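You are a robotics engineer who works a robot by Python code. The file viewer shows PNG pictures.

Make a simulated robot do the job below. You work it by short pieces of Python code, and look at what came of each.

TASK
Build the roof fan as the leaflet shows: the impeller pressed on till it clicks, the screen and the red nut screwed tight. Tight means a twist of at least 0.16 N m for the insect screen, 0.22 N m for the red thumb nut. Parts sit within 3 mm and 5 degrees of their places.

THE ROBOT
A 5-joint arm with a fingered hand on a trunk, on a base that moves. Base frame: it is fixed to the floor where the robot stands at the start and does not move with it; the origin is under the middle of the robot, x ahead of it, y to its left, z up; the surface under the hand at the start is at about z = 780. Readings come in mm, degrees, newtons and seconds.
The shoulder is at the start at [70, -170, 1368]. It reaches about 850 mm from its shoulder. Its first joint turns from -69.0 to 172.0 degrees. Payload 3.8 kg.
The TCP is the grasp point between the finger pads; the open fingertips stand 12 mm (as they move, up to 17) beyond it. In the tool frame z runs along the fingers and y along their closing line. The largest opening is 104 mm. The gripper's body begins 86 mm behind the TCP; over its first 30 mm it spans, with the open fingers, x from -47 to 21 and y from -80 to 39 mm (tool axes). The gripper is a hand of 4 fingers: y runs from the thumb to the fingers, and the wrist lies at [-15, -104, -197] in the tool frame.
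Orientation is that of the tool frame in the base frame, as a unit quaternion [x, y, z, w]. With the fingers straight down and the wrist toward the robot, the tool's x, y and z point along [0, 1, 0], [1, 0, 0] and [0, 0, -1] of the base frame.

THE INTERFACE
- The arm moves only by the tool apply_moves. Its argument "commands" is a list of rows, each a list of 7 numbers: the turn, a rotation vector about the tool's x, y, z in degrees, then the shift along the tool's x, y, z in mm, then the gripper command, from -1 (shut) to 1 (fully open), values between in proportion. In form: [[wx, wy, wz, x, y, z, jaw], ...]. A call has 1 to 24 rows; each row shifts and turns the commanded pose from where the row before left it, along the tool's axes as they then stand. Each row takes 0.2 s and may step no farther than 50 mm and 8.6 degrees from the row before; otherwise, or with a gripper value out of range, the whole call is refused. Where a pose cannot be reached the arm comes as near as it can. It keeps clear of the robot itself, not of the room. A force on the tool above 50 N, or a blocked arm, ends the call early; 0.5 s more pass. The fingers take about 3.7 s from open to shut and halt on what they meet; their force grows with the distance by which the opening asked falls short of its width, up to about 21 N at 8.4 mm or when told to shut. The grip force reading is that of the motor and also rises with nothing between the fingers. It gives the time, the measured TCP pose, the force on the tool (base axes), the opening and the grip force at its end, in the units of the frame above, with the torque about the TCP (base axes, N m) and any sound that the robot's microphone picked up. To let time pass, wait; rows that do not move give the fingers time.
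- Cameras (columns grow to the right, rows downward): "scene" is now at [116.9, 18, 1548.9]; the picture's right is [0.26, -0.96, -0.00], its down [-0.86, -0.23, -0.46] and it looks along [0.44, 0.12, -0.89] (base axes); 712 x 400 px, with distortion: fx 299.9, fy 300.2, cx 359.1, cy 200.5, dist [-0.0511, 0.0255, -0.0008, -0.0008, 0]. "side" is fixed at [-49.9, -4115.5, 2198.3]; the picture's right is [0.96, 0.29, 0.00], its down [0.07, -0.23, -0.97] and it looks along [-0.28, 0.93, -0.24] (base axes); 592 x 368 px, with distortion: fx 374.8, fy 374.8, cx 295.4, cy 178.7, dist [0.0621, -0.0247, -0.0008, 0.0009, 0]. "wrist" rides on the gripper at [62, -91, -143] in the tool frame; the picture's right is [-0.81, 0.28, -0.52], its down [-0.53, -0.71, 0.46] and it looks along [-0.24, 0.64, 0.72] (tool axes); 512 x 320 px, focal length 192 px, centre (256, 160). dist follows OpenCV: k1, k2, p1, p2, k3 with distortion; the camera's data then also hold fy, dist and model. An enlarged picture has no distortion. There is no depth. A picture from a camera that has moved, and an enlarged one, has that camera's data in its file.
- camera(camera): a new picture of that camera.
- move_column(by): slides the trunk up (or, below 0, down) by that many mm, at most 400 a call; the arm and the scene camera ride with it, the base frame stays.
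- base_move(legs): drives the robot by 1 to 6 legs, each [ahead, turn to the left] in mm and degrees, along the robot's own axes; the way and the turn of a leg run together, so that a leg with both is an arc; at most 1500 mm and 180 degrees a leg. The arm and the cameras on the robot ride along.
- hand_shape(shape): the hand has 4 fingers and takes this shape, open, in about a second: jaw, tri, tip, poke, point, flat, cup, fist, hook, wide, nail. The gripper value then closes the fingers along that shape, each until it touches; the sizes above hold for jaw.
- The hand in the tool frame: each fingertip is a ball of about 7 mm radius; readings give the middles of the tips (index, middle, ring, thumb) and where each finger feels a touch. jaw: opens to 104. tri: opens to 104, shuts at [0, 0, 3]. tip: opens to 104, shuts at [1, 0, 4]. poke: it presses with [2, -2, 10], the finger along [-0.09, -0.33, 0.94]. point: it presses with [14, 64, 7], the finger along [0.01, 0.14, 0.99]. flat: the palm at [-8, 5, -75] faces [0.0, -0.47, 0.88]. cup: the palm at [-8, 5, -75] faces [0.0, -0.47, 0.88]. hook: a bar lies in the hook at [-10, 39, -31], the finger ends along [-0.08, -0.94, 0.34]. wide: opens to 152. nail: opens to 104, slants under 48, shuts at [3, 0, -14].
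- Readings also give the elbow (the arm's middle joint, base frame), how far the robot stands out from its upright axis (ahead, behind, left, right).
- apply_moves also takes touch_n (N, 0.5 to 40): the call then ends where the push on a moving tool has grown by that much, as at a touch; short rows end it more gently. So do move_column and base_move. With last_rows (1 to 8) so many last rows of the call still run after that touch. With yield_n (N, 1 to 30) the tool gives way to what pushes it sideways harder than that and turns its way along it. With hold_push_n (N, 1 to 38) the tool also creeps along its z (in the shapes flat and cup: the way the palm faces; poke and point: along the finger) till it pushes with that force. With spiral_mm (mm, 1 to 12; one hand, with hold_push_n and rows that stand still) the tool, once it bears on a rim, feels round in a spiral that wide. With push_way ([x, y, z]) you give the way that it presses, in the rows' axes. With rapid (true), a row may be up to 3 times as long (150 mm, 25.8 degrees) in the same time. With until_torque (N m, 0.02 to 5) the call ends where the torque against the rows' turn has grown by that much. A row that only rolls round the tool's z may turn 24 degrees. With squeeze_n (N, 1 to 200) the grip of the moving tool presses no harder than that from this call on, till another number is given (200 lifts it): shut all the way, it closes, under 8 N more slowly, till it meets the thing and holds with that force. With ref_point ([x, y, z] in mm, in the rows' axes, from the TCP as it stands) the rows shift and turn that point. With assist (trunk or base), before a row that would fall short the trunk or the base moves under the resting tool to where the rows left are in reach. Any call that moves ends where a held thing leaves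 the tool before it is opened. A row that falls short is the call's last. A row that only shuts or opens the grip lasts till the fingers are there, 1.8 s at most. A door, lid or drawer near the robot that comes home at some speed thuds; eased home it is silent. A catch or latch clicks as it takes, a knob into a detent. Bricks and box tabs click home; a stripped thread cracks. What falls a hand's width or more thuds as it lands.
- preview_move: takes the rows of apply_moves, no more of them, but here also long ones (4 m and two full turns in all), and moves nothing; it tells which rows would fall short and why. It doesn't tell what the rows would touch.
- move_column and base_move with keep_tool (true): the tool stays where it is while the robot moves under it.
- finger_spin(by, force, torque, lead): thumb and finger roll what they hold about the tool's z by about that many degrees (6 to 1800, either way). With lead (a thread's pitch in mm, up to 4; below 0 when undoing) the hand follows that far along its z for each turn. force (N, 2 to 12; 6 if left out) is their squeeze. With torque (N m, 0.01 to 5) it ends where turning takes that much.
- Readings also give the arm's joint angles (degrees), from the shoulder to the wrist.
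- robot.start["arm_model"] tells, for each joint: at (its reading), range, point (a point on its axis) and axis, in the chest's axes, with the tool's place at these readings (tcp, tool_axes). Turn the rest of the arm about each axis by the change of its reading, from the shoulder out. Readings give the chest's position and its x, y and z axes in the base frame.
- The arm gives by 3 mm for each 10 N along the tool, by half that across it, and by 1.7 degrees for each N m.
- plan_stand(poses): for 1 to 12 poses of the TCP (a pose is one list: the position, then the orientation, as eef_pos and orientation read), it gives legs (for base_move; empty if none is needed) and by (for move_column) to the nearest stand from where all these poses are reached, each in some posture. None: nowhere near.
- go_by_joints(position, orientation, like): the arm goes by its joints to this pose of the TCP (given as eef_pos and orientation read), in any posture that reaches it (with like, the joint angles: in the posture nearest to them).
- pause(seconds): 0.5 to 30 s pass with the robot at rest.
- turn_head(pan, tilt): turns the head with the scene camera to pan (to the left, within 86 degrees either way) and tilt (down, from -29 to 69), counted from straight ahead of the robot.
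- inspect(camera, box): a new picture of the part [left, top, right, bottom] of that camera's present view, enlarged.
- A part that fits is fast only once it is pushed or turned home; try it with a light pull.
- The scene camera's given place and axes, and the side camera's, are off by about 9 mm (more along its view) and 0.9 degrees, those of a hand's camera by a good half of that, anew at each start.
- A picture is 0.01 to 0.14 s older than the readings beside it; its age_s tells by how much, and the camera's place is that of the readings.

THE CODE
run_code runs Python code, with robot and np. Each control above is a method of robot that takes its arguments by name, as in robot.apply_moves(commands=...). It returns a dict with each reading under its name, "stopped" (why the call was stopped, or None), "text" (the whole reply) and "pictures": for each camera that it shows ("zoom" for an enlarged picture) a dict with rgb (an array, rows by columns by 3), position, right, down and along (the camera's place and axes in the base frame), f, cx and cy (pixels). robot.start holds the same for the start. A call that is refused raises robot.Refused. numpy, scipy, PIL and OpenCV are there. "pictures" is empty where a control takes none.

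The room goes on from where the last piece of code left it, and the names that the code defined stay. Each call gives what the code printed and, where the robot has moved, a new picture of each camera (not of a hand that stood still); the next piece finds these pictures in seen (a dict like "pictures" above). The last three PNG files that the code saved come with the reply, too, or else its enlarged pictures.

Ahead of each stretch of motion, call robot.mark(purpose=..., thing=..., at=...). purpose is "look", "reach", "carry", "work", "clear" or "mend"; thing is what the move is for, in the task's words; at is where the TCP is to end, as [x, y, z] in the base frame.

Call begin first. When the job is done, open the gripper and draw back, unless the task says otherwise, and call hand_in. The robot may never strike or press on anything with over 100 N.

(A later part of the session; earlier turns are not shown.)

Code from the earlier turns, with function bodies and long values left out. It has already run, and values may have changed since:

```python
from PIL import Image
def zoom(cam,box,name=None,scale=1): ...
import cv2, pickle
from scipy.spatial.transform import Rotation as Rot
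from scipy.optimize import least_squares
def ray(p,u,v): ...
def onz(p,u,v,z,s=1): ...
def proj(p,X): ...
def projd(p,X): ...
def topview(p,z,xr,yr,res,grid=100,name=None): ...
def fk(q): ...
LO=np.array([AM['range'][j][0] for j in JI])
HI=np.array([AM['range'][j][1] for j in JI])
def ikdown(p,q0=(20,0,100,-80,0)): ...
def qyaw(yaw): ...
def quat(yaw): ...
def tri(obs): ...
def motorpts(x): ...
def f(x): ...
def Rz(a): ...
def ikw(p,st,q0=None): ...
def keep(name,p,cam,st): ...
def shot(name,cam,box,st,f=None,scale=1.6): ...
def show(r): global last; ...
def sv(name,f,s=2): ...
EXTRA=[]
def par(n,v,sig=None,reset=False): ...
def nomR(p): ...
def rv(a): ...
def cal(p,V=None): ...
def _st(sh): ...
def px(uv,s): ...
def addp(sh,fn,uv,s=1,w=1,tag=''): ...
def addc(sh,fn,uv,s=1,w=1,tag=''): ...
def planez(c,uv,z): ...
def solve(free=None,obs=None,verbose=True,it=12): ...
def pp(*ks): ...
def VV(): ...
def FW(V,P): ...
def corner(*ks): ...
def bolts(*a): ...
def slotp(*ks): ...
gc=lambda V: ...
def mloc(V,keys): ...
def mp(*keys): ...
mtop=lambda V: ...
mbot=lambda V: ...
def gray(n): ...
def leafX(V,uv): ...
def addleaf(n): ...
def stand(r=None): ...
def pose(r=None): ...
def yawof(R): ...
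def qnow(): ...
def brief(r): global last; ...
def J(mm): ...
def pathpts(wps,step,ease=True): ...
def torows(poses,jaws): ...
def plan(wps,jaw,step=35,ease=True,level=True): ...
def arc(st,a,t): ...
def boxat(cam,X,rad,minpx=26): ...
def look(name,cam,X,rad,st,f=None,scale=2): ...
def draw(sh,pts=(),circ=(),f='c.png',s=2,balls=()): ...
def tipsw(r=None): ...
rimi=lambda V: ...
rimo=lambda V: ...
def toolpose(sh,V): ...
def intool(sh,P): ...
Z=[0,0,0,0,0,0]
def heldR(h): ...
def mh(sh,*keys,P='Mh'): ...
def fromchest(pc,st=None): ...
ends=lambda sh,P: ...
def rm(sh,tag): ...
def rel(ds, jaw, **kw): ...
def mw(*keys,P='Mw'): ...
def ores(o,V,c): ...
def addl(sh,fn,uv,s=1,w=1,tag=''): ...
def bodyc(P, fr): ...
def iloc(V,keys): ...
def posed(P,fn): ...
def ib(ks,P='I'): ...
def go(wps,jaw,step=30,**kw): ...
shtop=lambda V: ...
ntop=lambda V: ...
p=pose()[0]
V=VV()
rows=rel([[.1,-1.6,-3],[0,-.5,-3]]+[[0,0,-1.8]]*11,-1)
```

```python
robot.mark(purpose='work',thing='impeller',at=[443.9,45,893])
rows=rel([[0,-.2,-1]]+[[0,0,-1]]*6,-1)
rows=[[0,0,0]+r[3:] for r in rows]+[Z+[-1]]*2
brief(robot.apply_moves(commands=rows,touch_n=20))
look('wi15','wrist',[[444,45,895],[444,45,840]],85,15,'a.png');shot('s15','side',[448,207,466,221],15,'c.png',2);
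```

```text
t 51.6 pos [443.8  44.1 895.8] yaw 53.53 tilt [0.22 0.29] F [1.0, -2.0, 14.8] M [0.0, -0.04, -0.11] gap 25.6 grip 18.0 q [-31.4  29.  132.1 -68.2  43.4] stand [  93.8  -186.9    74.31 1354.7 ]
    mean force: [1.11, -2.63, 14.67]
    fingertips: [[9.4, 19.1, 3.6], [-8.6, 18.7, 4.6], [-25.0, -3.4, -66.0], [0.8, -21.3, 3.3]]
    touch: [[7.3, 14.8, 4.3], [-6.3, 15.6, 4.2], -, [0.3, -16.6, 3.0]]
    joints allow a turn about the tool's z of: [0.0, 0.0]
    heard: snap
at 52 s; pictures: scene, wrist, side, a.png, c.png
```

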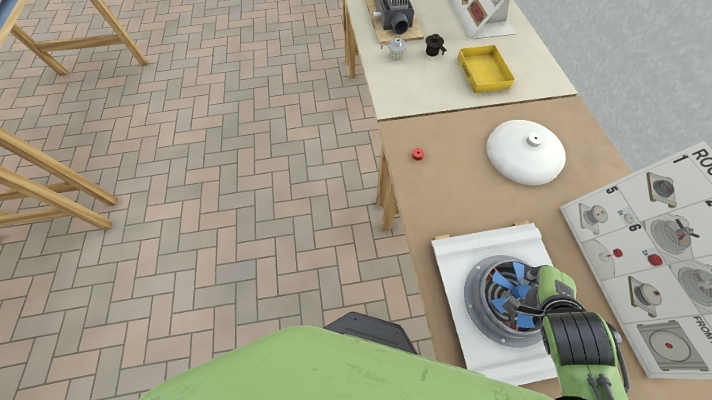

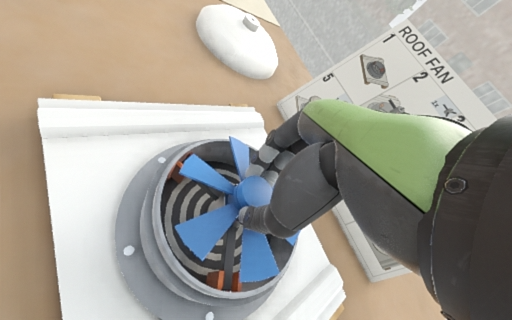

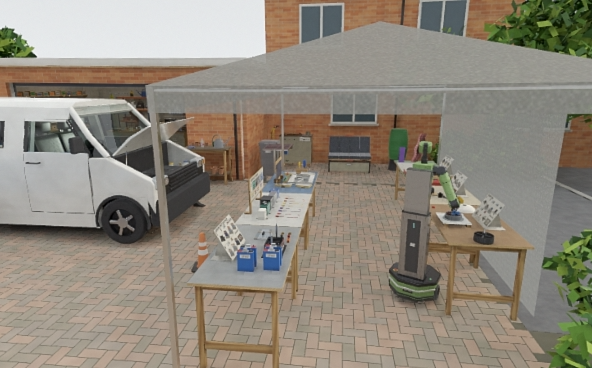

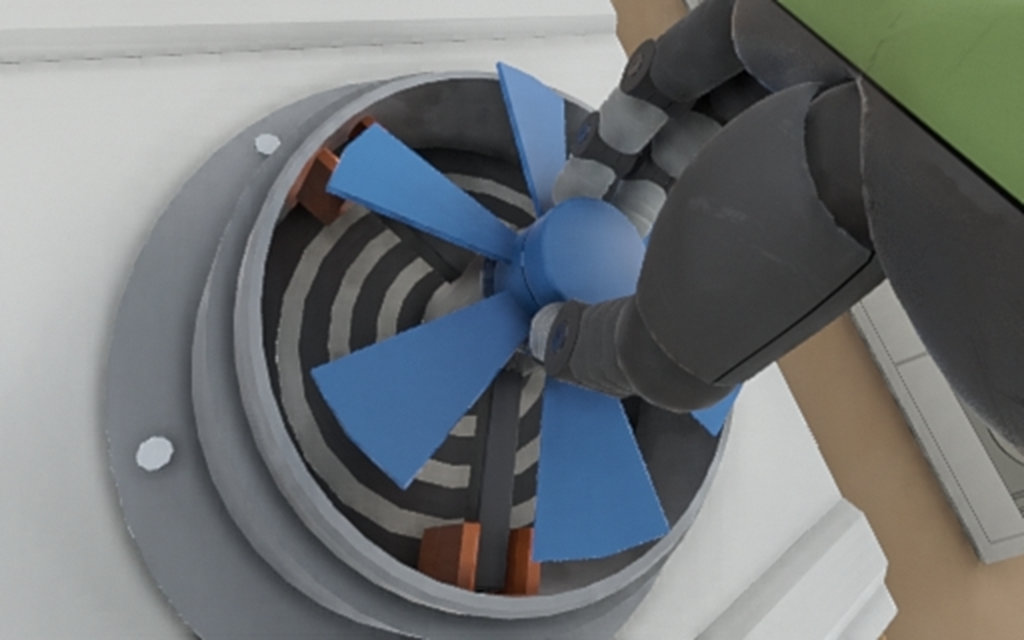

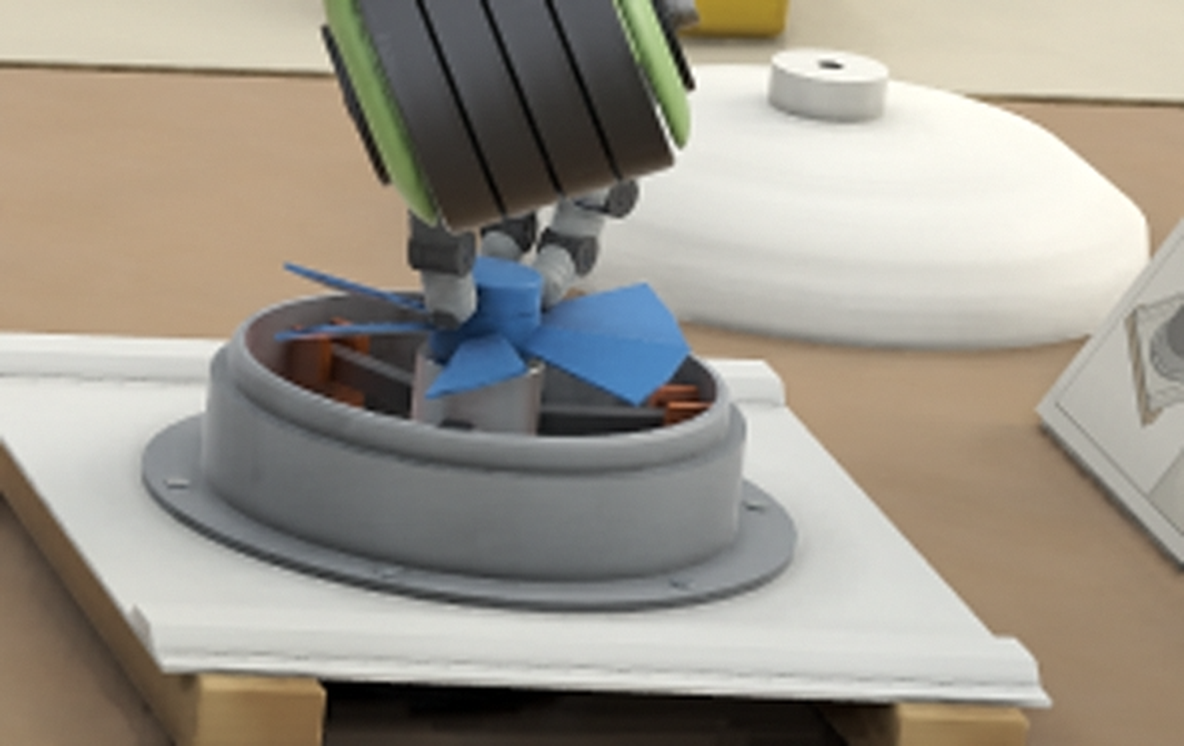

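```python
brief(robot.apply_moves(commands=[[0,0,0,0,0,-4,-1],[0,0,0,0,0,-4,-1],[0,0,0.3,0,0,-2.5,-1]]+[Z+[-1]]*2))
look('wi16','wrist',[[444,45,895],[444,45,840]],85,16,'a.png');shot('s16','side',[448,207,466,221],16,'c.png',2);
```

```text
t 52.7 pos [443.9  44.5 899.1] yaw 53.17 tilt [ 0.15 -0.29] F [0.2, 0.2, -2.3] M [-0.03, -0.03, -0.01] gap 24.6 grip 18.4 q [-31.4  29.4 133.1 -69.7  43.8] stand [  94.8  -185.1    74.32 1354.8 ]
    mean force: [0.54, 0.03, -2.23]
    fingertips: [[9.4, 19.1, 3.6], [-8.8, 20.1, 3.6], [-25.0, -3.4, -66.0], [0.8, -21.3, 3.3]]
    touch: [[6.7, 14.6, 4.0], [-7.4, 15.4, 4.3], -, [0.5, -16.9, 3.0]]
    joints allow a turn about the tool's z of: [0.0, 0.0]
at 53 s; pictures: scene, wrist, side, a.png, c.png
```

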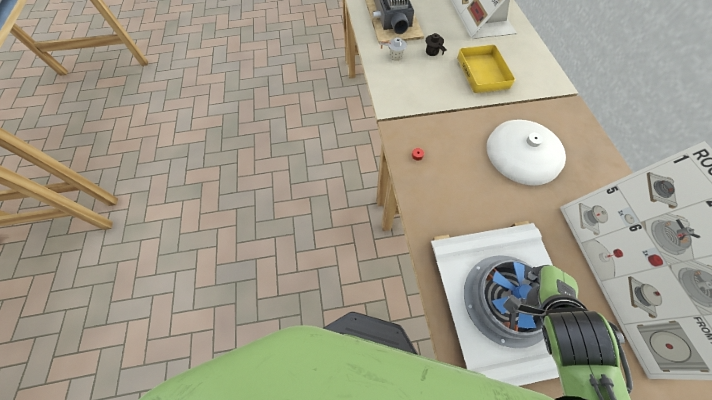

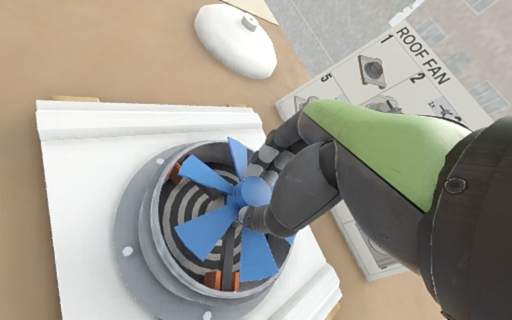

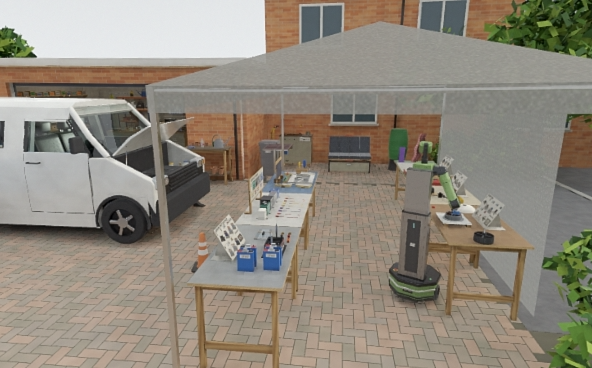

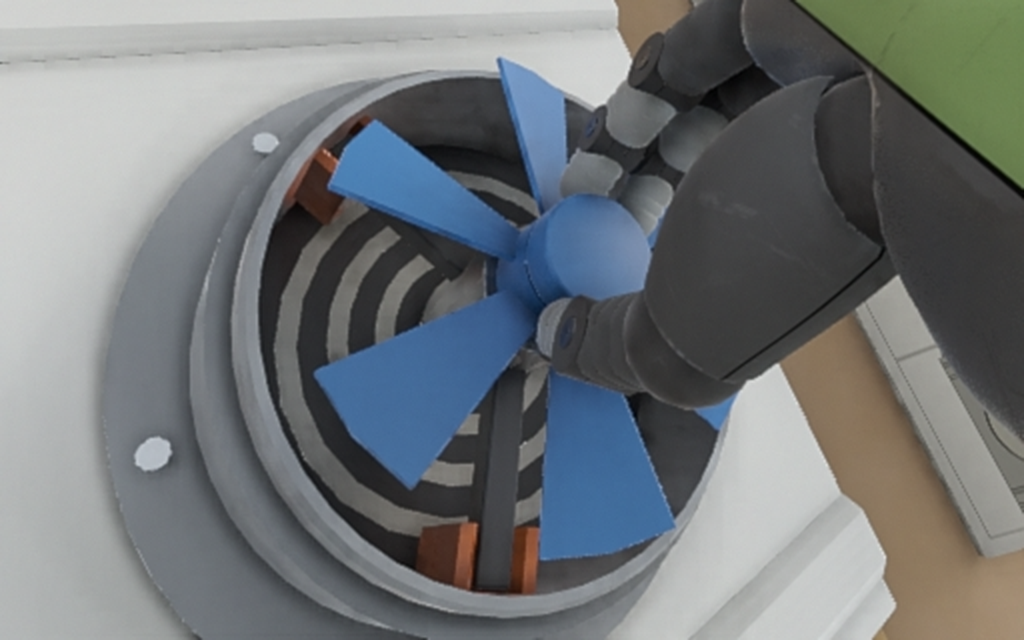

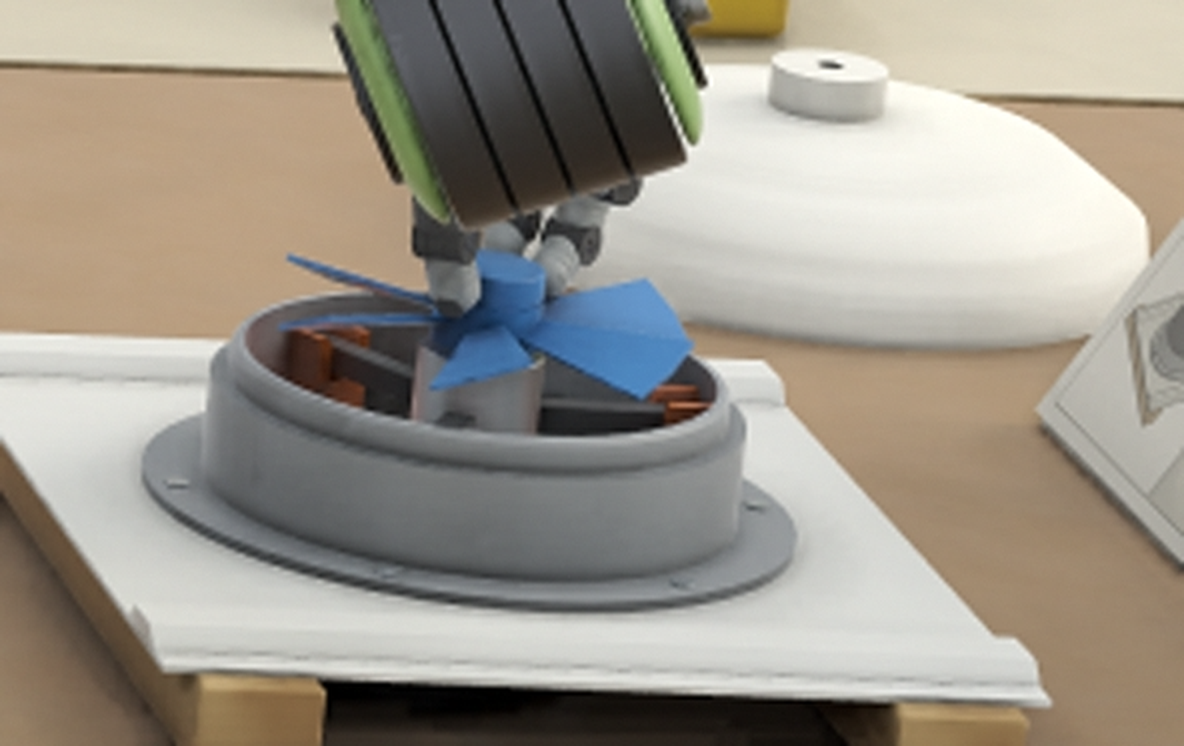

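```python
par('S',[655,-440,781,0,0,0],np.array([1e3,1e3,1e3,1,.1,.1]));par('scr',[82,78,62,16.5,85,125,82]);EXTRA.append(lambda V:(V['S'][2]-V['tz'])/0.3)
def scf(P): return dict(o=bodyc(P,lambda V:(V['scr'][0],V['scr'][2])),i=bodyc(P,lambda V:(V['scr'][1],V['scr'][2])),k=bodyc(P,lambda V:(V['scr'][3],V['scr'][4])),b=bodyc(P,lambda V:(V['scr'][6],0)),s=posed(P,lambda V:np.array([[0,0,V['scr'][5]]])))
S=scf('S')
addl('zs0',S['o'],[(535,52),(900,345),(690,510),(343,200)],1.6,.6,'so');addl('zs0',S['i'],[(535,66),(883,340),(690,495),(360,205)],1.6,.6,'si');addl('zs0',S['b'],[(244,290),(590,587),(262,375),(450,554)],1.6,.4,'sb');addp('zs0',S['s'],[(741,181)],1.6,.8,'ss');addl('zs0',S['k'],[(606,225),(709,255),(645,199),(675,287)],1.6,.4,'sk')
addl('zs1',S['o'],[(1083,520),(865,744),(655,50)],2,.6,'so');addl('zs1',S['i'],[(1060,510),(865,720),(655,73),(440,410)],2,.6,'si');addl('zs1',S['b'],[(360,578),(560,718)],2,.4,'sb');addp('zs1',S['s'],[(908,356)],2,.8,'ss');addl('zs1',S['k'],[(718,345),(755,305),(850,390),(815,435)],2,.4,'sk')
solve(verbose=1.1);pp('S','scr');V=VV()
def drawl(sh,curves,f,s=2,pts=()):
    c=cal(sh);im=cv2.resize(c['rgb'],None,fx=s,fy=s,interpolation=cv2.INTER_CUBIC);V=VV()
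    for cu in curves:
        P=(proj(c,np.array(cu(V) if callable(cu) else cu).reshape(-1,3))+.5)*s-.5
        for u,v in P:
            if abs(u)<1e4 and abs(v)<1e4: cv2.circle(im,(int(round(u)),int(round(v))),1,(255,0,255),-1)
    Image.fromarray(im).save(f)
drawl('zs0',S.values(),'a.png');drawl('zs1',S.values(),'b.png')
c=cal('zs1');zt=V['S'][2]+V['scr'][2]
for uv in [(938,233),(975,682),(500,522)]:
    d=planez(c,px(uv,2),zt)[0]-V['S'][:3];print(np.degrees(np.arctan2(d[1],d[0])))
print(np.linalg.norm(planez(c,px([(866,540),(800,670),(660,170)],2),V['S'][2])-V['S'][:3],axis=1))
```

```text
wm1/mb:1.2 wm7/ri:1.1 wb9/mw:1.5 wi11/ib:1.2 wi13/ri:1.6 zs0/sb:1.3 zs1/sb:1.7
S [ 664.   -440.75  781.02   -0.03    0.      0.01] +- [1.84 1.67 1.17 0.99 0.1  0.1 ]
scr [ 85.12  79.61  59.14  15.7   77.83 115.7   86.66] +- [0.45 0.44 2.51 0.45 2.58 2.39 1.69]
-20.178116678180178
-111.86457431153556
158.61617605802135
[78.62 79.42 78.65]
at 53 s; pictures: a.png, b.png
```

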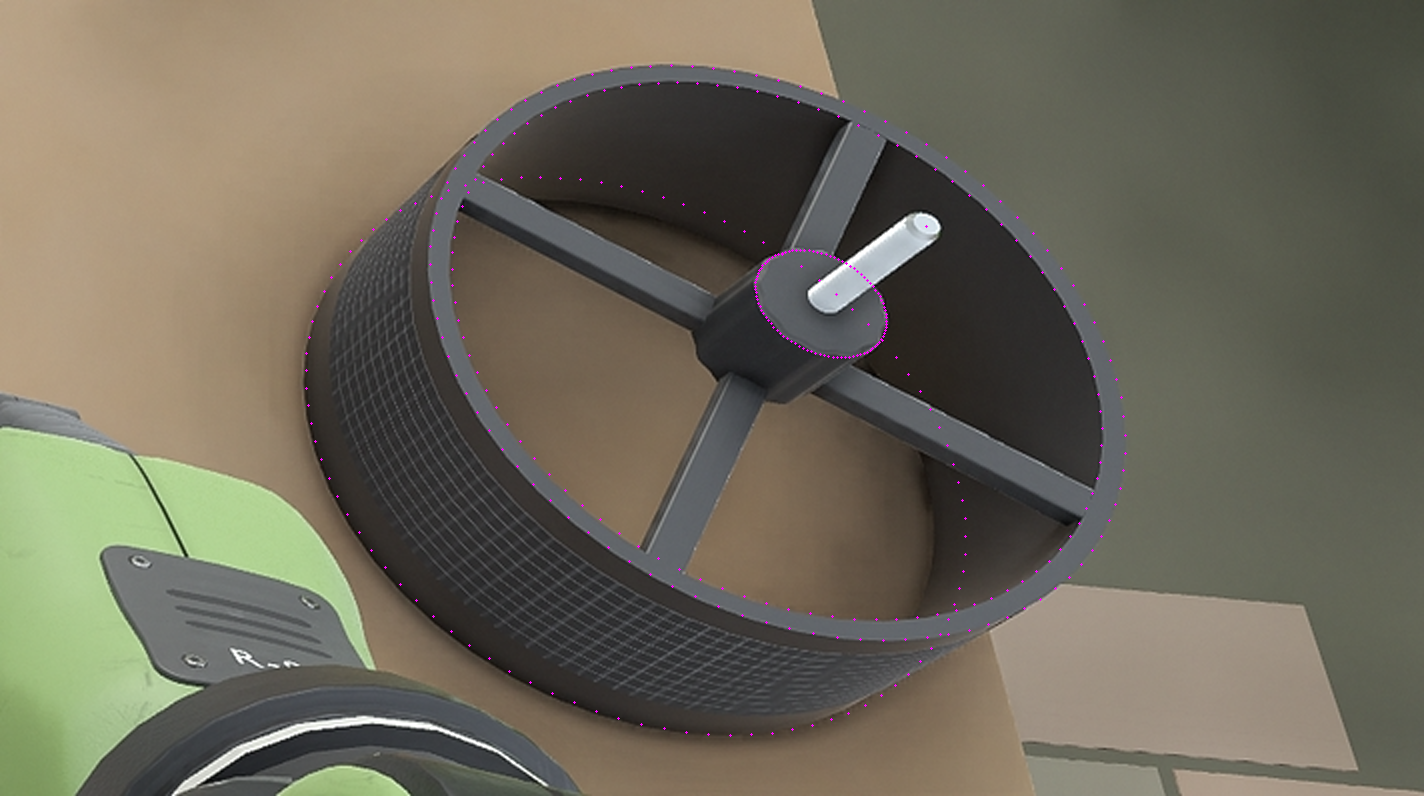

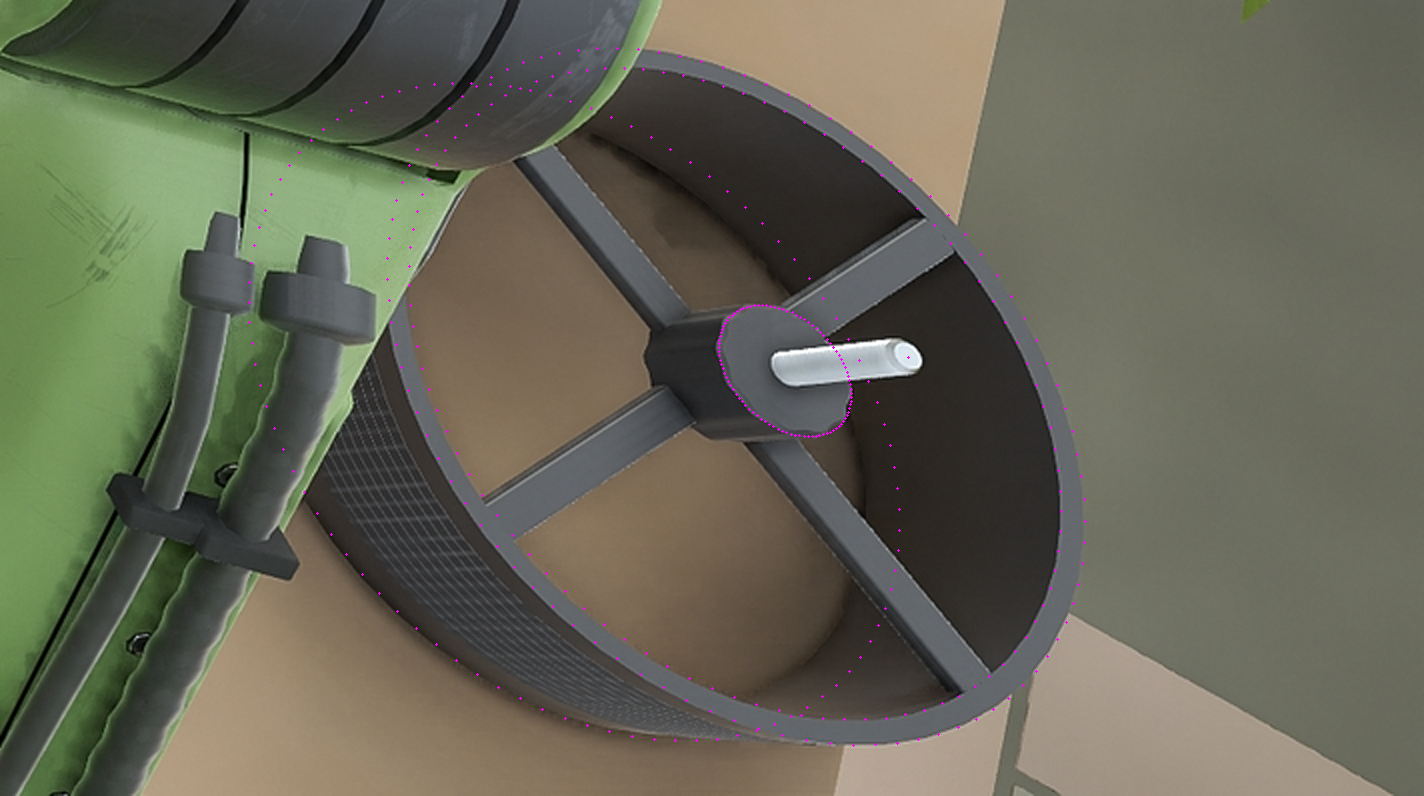

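```python
brief(robot.apply_moves(commands=[[0,0,-0.3,0,0,2.5,-1],[0,0,0,0,0,2,-1]]))
p=pose()[0]
robot.mark(purpose='clear',thing='impeller',at=[p[0],p[1],935])
brief(robot.apply_moves(commands=[Z+[J(52)]]+plan([[p[0],p[1],937]],J(52),step=18)))
look('wi17','wrist',[[444,45,895],[444,45,840]],85,17,'a.png')
robot.mark(purpose='reach',thing='insect screen',at=[663,-440,856])
brief(robot.base_move(legs=[[0,-62]]))
brief(robot.hand_shape(shape='tip'))
look('zi18','scene',[[444,45,895],[444,45,820]],105,18,'b.png')
shot('s18','side',boxat('side',pose()[0]+[0,0,50],110),18,'c.png',2);
```

```text
t 53.6 pos [444.5  44.  896.4] yaw 53.38 tilt [0.04 0.11] F [-0.1, 1.0, 2.8] M [0.06, -0.03, 0.02] gap 25.2 grip 18.6 q [-31.6  29.3 132.5 -68.7  43.7] stand [  94.4  -185.3    74.32 1354.9 ]
    fingertips: [[9.4, 19.1, 3.6], [-8.3, 19.2, 3.9], [-25.0, -3.4, -66.0], [0.8, -21.3, 3.3]]
    touch: [[6.3, 15.5, 4.3], [-8.1, 14.3, 3.3], -, [0.9, -17.0, 3.1]]
    joints allow a turn about the tool's z of: [0.0, 0.0]
t 55.8 pos [444.2  43.8 934.4] yaw 48.78 tilt [0. 0.] F [-0.2, 0.2, -0.8] M [0.02, 0.0, 0.0] gap 52.2 grip 0.0 q [-29.8  31.6 139.4 -79.1  49. ] stand [  94.6  -185.3    74.32 1354.8 ]
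    fingertips: [[9.0, 33.0, 4.0], [-8.1, 33.3, 4.9], [-25.1, -6.5, -55.6], [0.3, -34.1, 2.5]]
    joints allow a turn about the tool's z of: [0.0, 0.0]
t 58.9 pos [ 467.7 -374.8  933.5] yaw -11.45 tilt [-0.16  0.02] F [-0.3, 0.3, -0.5] M [-0.02, 0.01, 0.01] gap 52.2 grip 0.1 q [-29.8  31.5 139.3 -79.3  49.3] stand [  94.6  -185.4    14.53 1354.8 ]
    fingertips: [[9.0, 33.0, 4.0], [-8.1, 33.3, 4.9], [-25.1, -6.5, -55.6], [0.3, -34.1, 2.5]]
t 59.8 pos [ 468.  -374.5  933.4] yaw -11.28 tilt [-0.16  0.02] F [0.2, -0.2, -0.6] M [0.02, -0.01, -0.01] gap 94.8 grip 0.1 q [-29.7  31.5 139.3 -79.3  49.3] stand [  94.5 -185.6   14.6 1354.8]
    fingertips: [[0.0, 55.1, 2.8], [-9.6, -3.8, -44.4], [-25.1, -6.5, -55.6], [-0.6, -58.7, 1.2]]
at 63 s; pictures: scene, wrist, side, a.png, b.png, c.png
```

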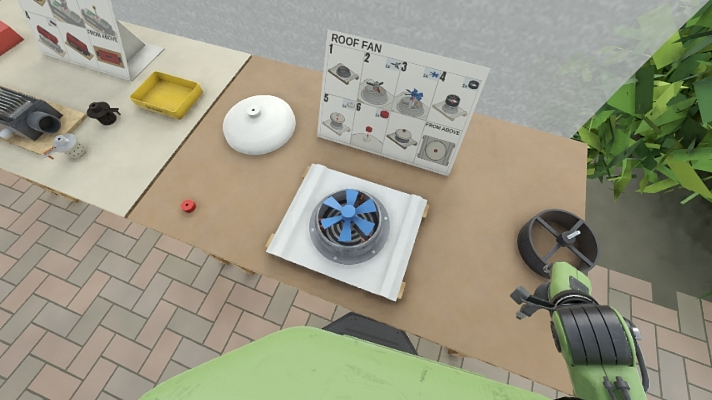

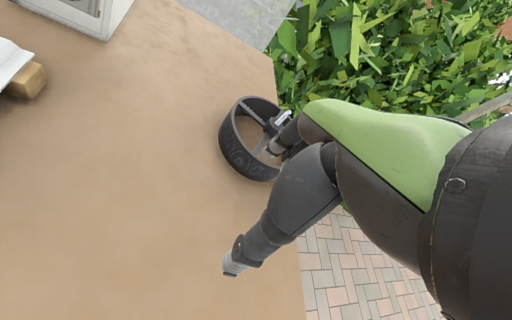

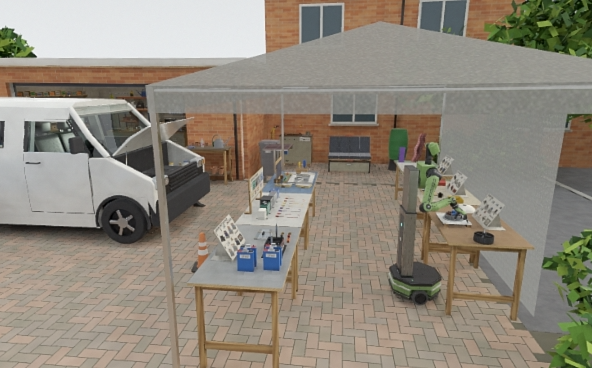

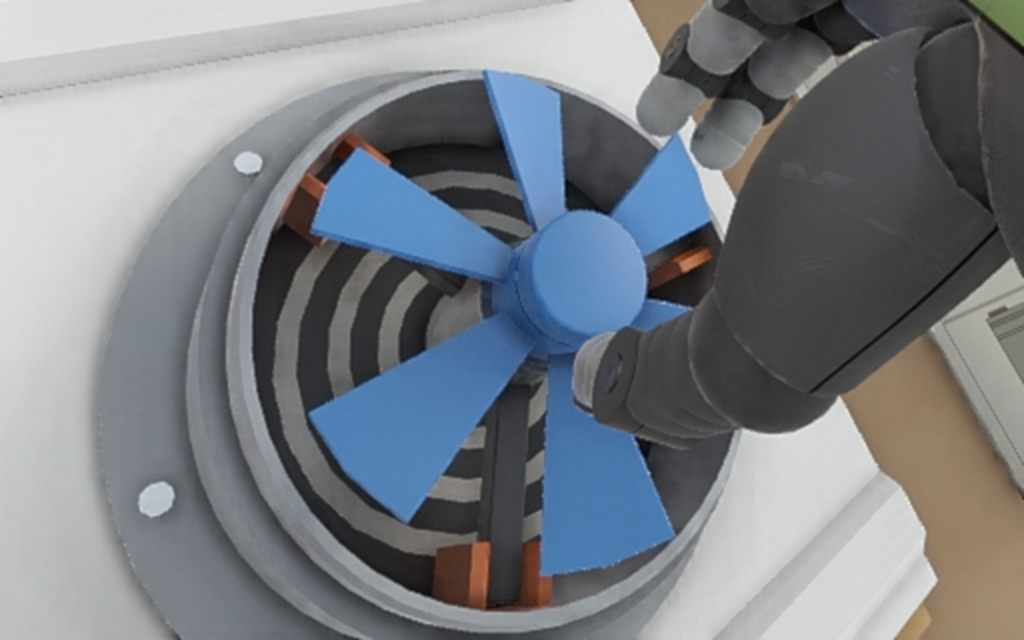

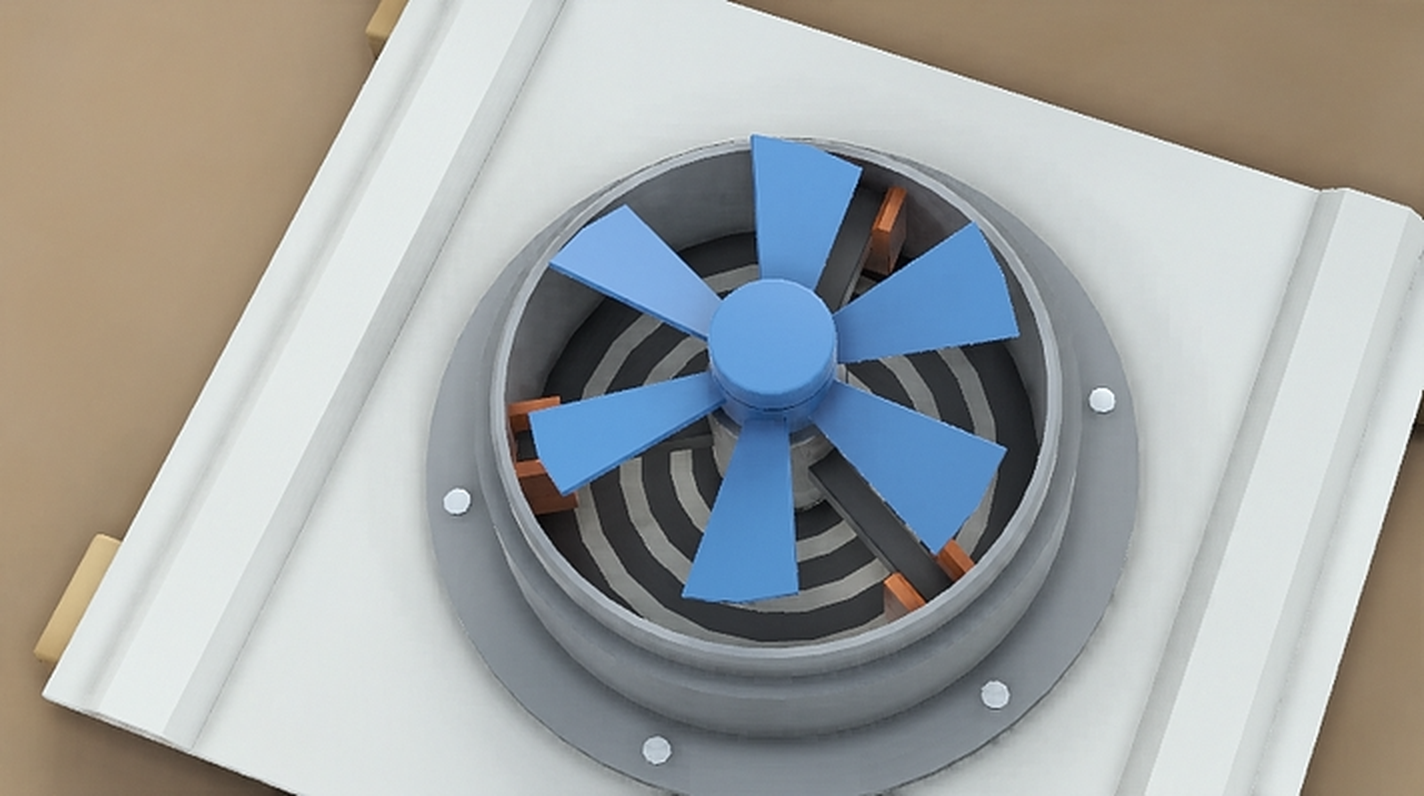

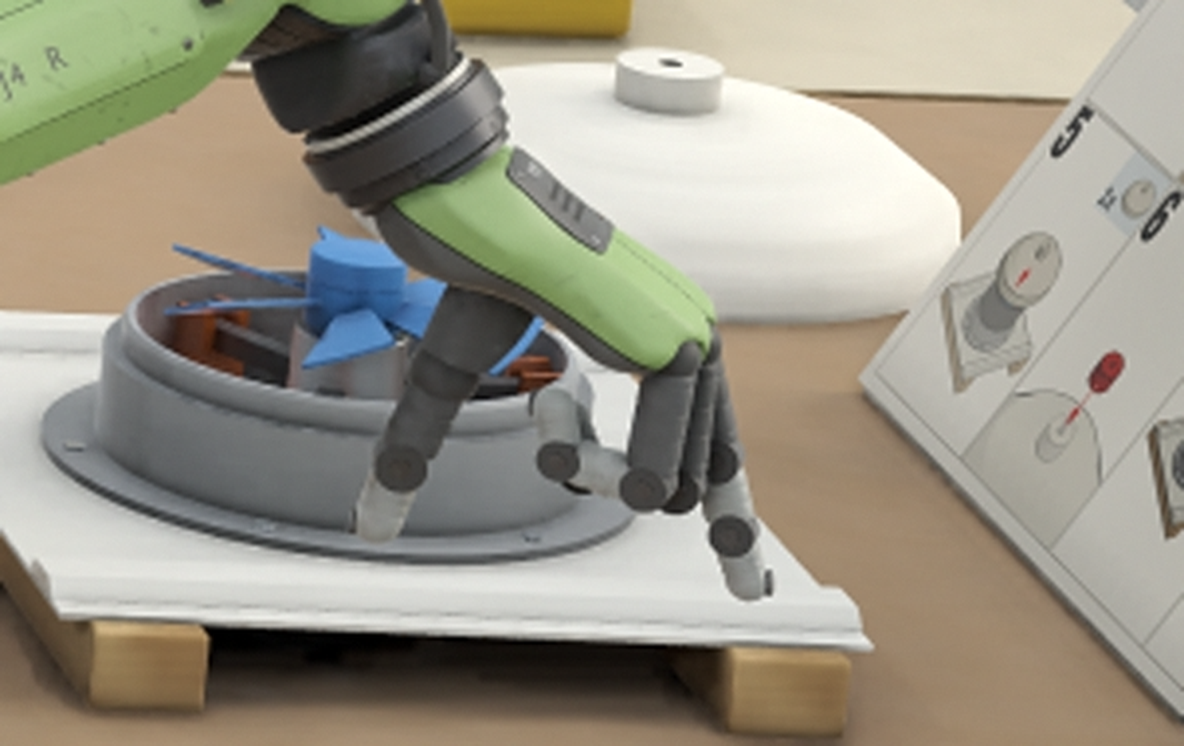

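```python
look('zs18','scene',[[663,-440,790],[663,-440,850]],95,18);look('ws18','wrist',[[663,-440,790],[663,-440,850]],95,18)
look('zl18','scene',[[690,290,785],[730,-123,785],[879,-96,1047],[800,300,1047]],10,18);addleaf('zl18')
addp('zi18',bolts(120,180,240,300),[(457,501),(656,749),(995,694),(1102,399)],2,tag='bo')
TILT=0.
def ikdown(p,q0=(20,0,100,-80,0),tilt=None):
    th=np.radians(TILT if tilt is None else tilt);dn=np.array([-np.sin(th),0,np.cos(th)])
    def f(q):
        P,R,_=fk(q); return np.r_[P-p,300*(R@dn-[0,0,-1])]
    r=least_squares(f,np.clip(q0,LO+.1,HI-.1),bounds=(LO,HI))
    P,R,pts=fk(r.x)
    return r.x,np.linalg.norm(r.fun),np.degrees(np.arctan2(R[1,1],R[0,1])),pts
def ikw(p,st,q0=None,tilt=None):
    bx,by,h,cz=st; c=np.array([bx,by,cz]); pc=Rz(h).T@(np.array(p,float)-c)
    q,e,yaw,pts=ikdown(pc,q0 if q0 is not None else (20,0,100,-80,0),tilt)
    return q,e,yaw+h,[Rz(h)@a+c for a in pts],pc
def lean(R): return np.degrees(np.arcsin(R[2,0]))
def plan(wps,jaw,step=35,ease=True):
    pts=pathpts(wps,step,ease);st=stand();p0,R0=pose();t0=lean(R0);a=ikw(p0,st,qnow(),t0);q=a[0];poses=[]
    E=Rot.from_matrix(R0@(qyaw(a[2])@rv([0,t0,0])).T).as_rotvec()
    for i,P in enumerate(pts):
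        k=1-(i+1)/len(pts);tl=TILT+(t0-TILT)*k
        q,e,y,_,_=ikw(P,st,q,tl)
        if e>1: print('IK short',P,e)
        poses.append((P,Rot.from_rotvec(E*k).as_matrix()@qyaw(y)@rv([0,tl,0])))
    return torows(poses,[jaw]*len(pts))
TILT=3.
go([[600,-420,932],[662,-440,920]],J(48),30)
look('ws19','wrist',[[663,-440,790],[663,-440,850]],92,19,'a.png');sv('zs18','b.png')
shot('s19','side',boxat('side',pose()[0]+[0,0,0],100),19,'c.png',2);
```

```text
zl18 70
t 70.5 pos [ 661.  -437.3  918.4] yaw -39.94 tilt [1.81 2.62] F [1.0, -0.4, -0.1] M [-0.06, 0.01, 0.0] gap 47.3 grip 0.3 q [  4.8  29.1 102.9 -84.6  59.1] stand [  94.3 -185.6   14.6 1353.6]
    fingertips: [[-0.5, 31.2, 3.3], [-8.5, -3.9, -46.1], [-25.1, -6.8, -55.0], [0.1, -32.1, 2.7]]
    joints allow a turn about the tool's z of: [0.0, 0.0]
at 70 s; pictures: scene, wrist, side, a.png, b.png, c.png
```

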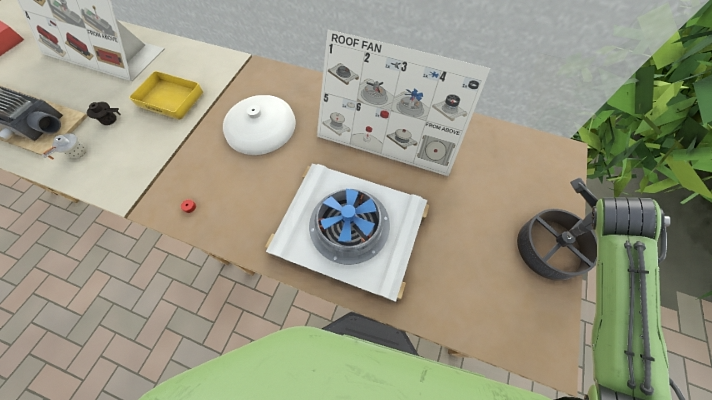

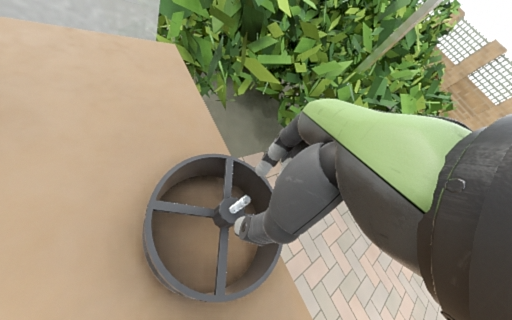

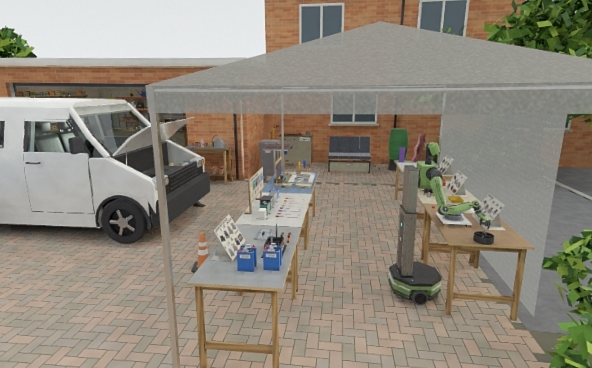

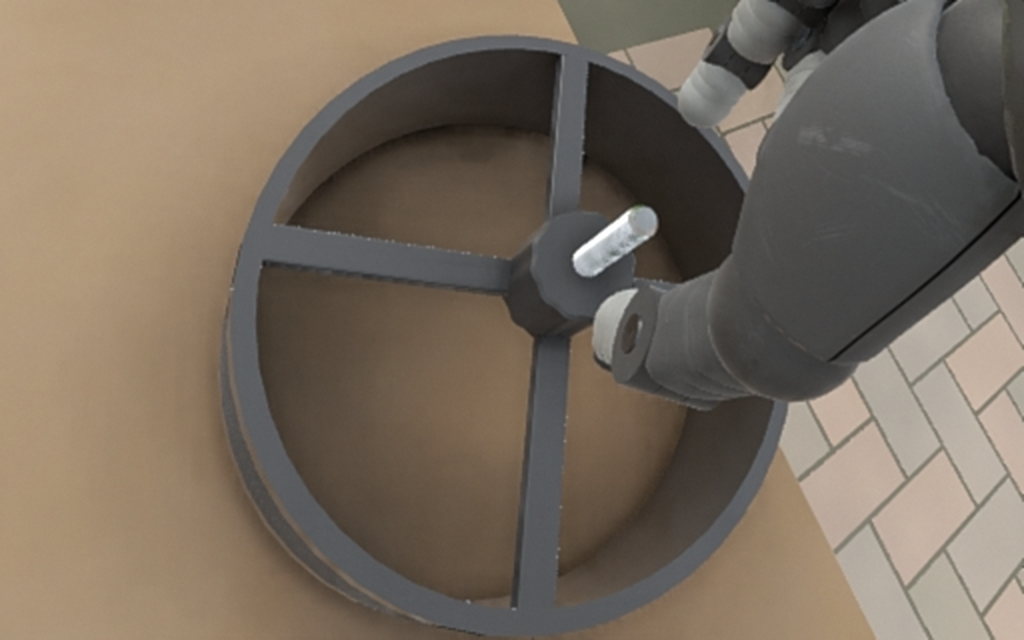

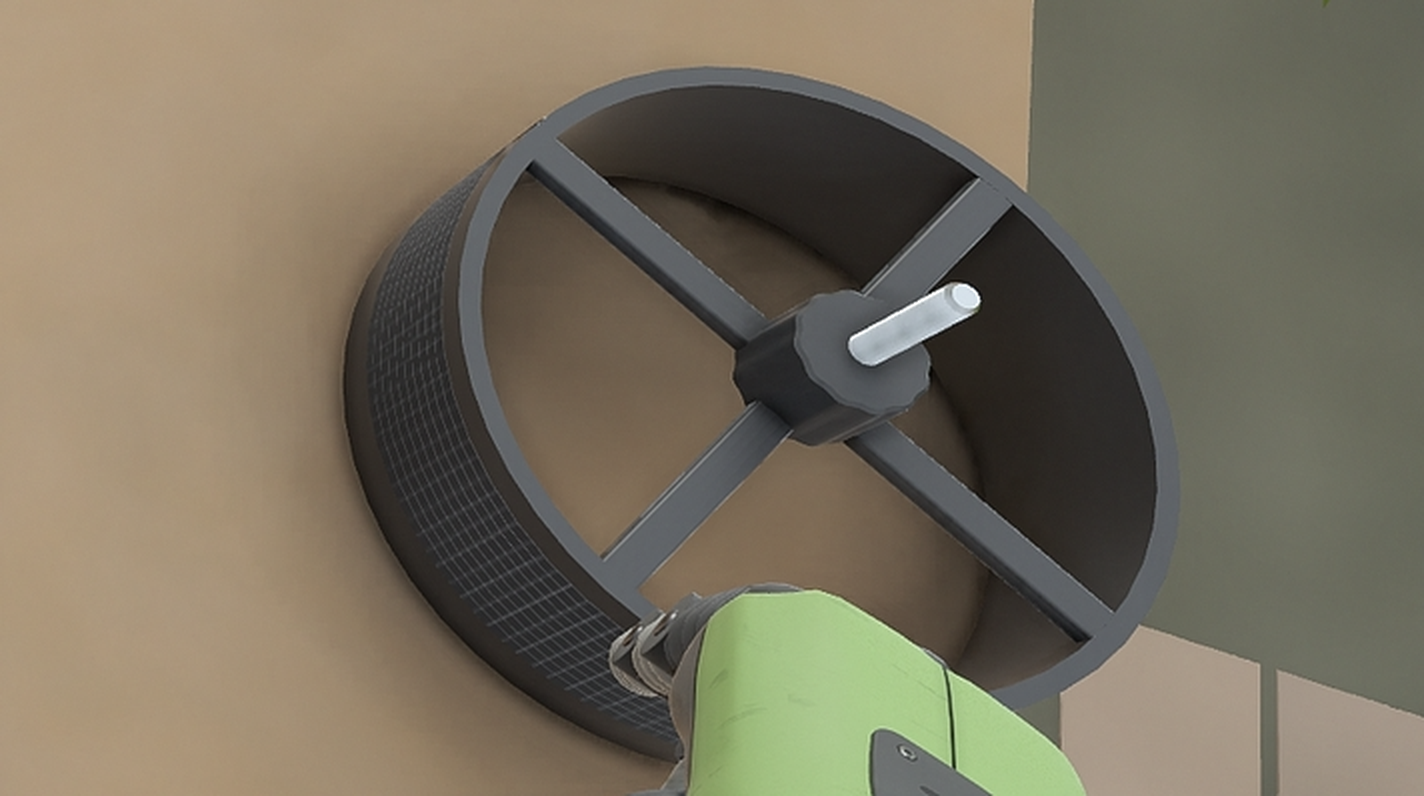

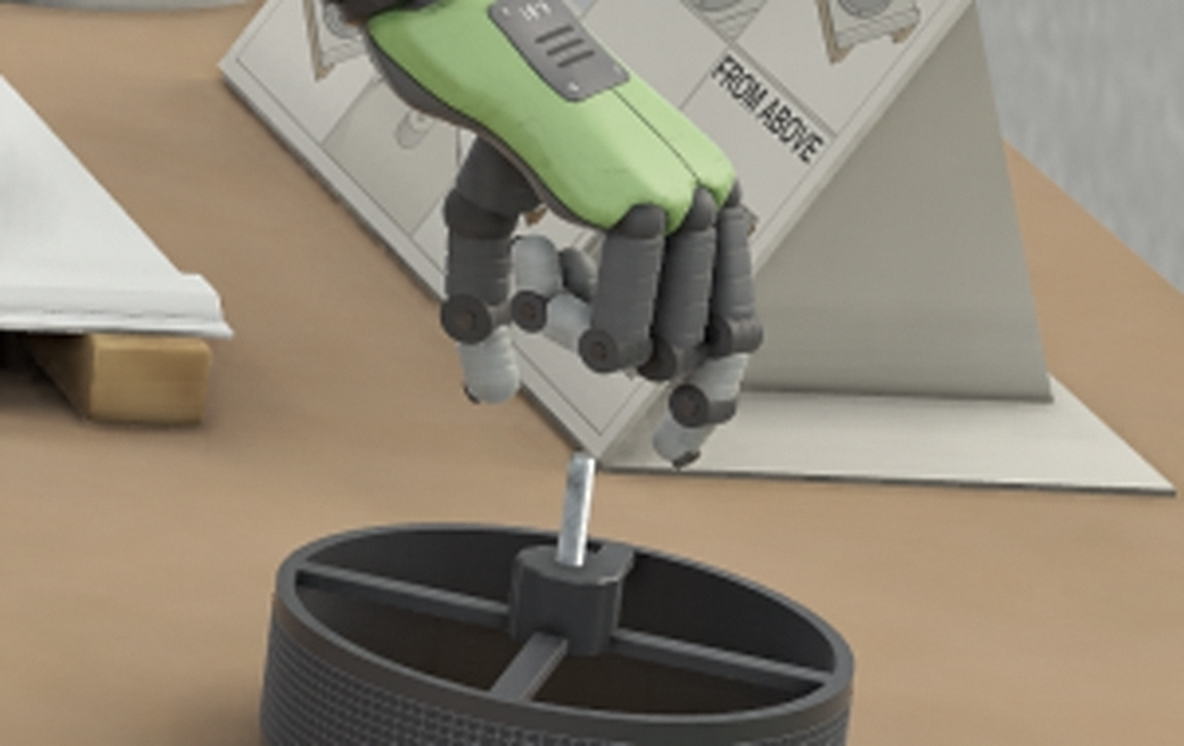

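```python
par('scrb',[79.5]);
def scf(P): return dict(o=bodyc(P,lambda V:(V['scr'][0],V['scr'][2])),i=bodyc(P,lambda V:(V['scr'][1],V['scr'][2])),k=bodyc(P,lambda V:(V['scr'][3],V['scr'][4])),b=bodyc(P,lambda V:(V['scr'][6],0)),bi=bodyc(P,lambda V:(V['scrb'][0],0)),s=posed(P,lambda V:np.array([[0,0,V['scr'][5]]])))
S=scf('S')
addl('ws19',S['o'],[(515,35),(229,325),(786,420),(700,565),(345,90),(520,634)],2,.6,'so');addl('ws19',S['i'],[(515,49),(256,325),(500,607),(774,405),(690,545),(350,108)],2,.6,'si');addl('ws19',S['bi'],[(470,125),(340,166),(650,498)],2,.3,'sbi');addp('ws19',S['s'],[(643,222)],2,1,'ss');addl('ws19',S['k'],[(531,265),(580,211),(634,265),(575,318)],2,.4,'sk');addl('ws19',S['b'],[(220,390),(290,560)],2,.4,'sb')
addl('zs18',S['o'],[(712,67),(1180,480),(459,300)],2,.6,'so');addl('zs18',S['i'],[(712,85),(1158,475),(481,300),(560,505)],2,.6,'si');addl('zs18',S['b'],[(343,390),(540,698),(410,578)],2,.4,'sb');addl('zs18',S['bi'],[(630,177),(989,550),(790,228)],2,.3,'sbi');addp('zs18',S['s'],[(965,297)],2,.8,'ss');addl('zs18',S['k'],[(795,335),(845,290),(930,372),(880,415)],2,.4,'sk')
solve(verbose=1.2);pp('S','scr','scrb','nt_wrist19');V=VV()
t,R=toolpose('ws19',V);print(t,V['S'][:3]-t,lean(R))
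look('zs19','scene',[[662,-440,860],[662,-440,975]],35,19);draw('zs19',pts=tipsw(),balls=tipsw(),f='a.png')
look('wt19','wrist',tipsw(),20,19);draw('wt19',pts=tipsw(),balls=tipsw(),f='b.png')
```

```text
wb9/mw:1.5 wi13/ri:1.6 zs0/sb:1.9 zs1/si:1.3 zs1/sb:1.7 zs18/sbi:1.4
S [ 662.39 -439.11  781.19    0.02    0.01    0.  ] +- [0.86 0.84 1.14 0.99 0.09 0.09]
scr [ 84.93  79.52  61.48  15.62  80.21 117.75  85.28] +- [0.32 0.3  1.12 0.32 1.23 1.11 0.73]
scrb [80.35] +- [1.03]
nt_wrist19 [ 0.09 -0.16 -0.17] +- [0.65 0.62 0.66]
[ 661.04 -437.46  918.22] [   1.35   -1.65 -137.03] 3.1570409786706057
at 70 s; pictures: a.png, b.png
```

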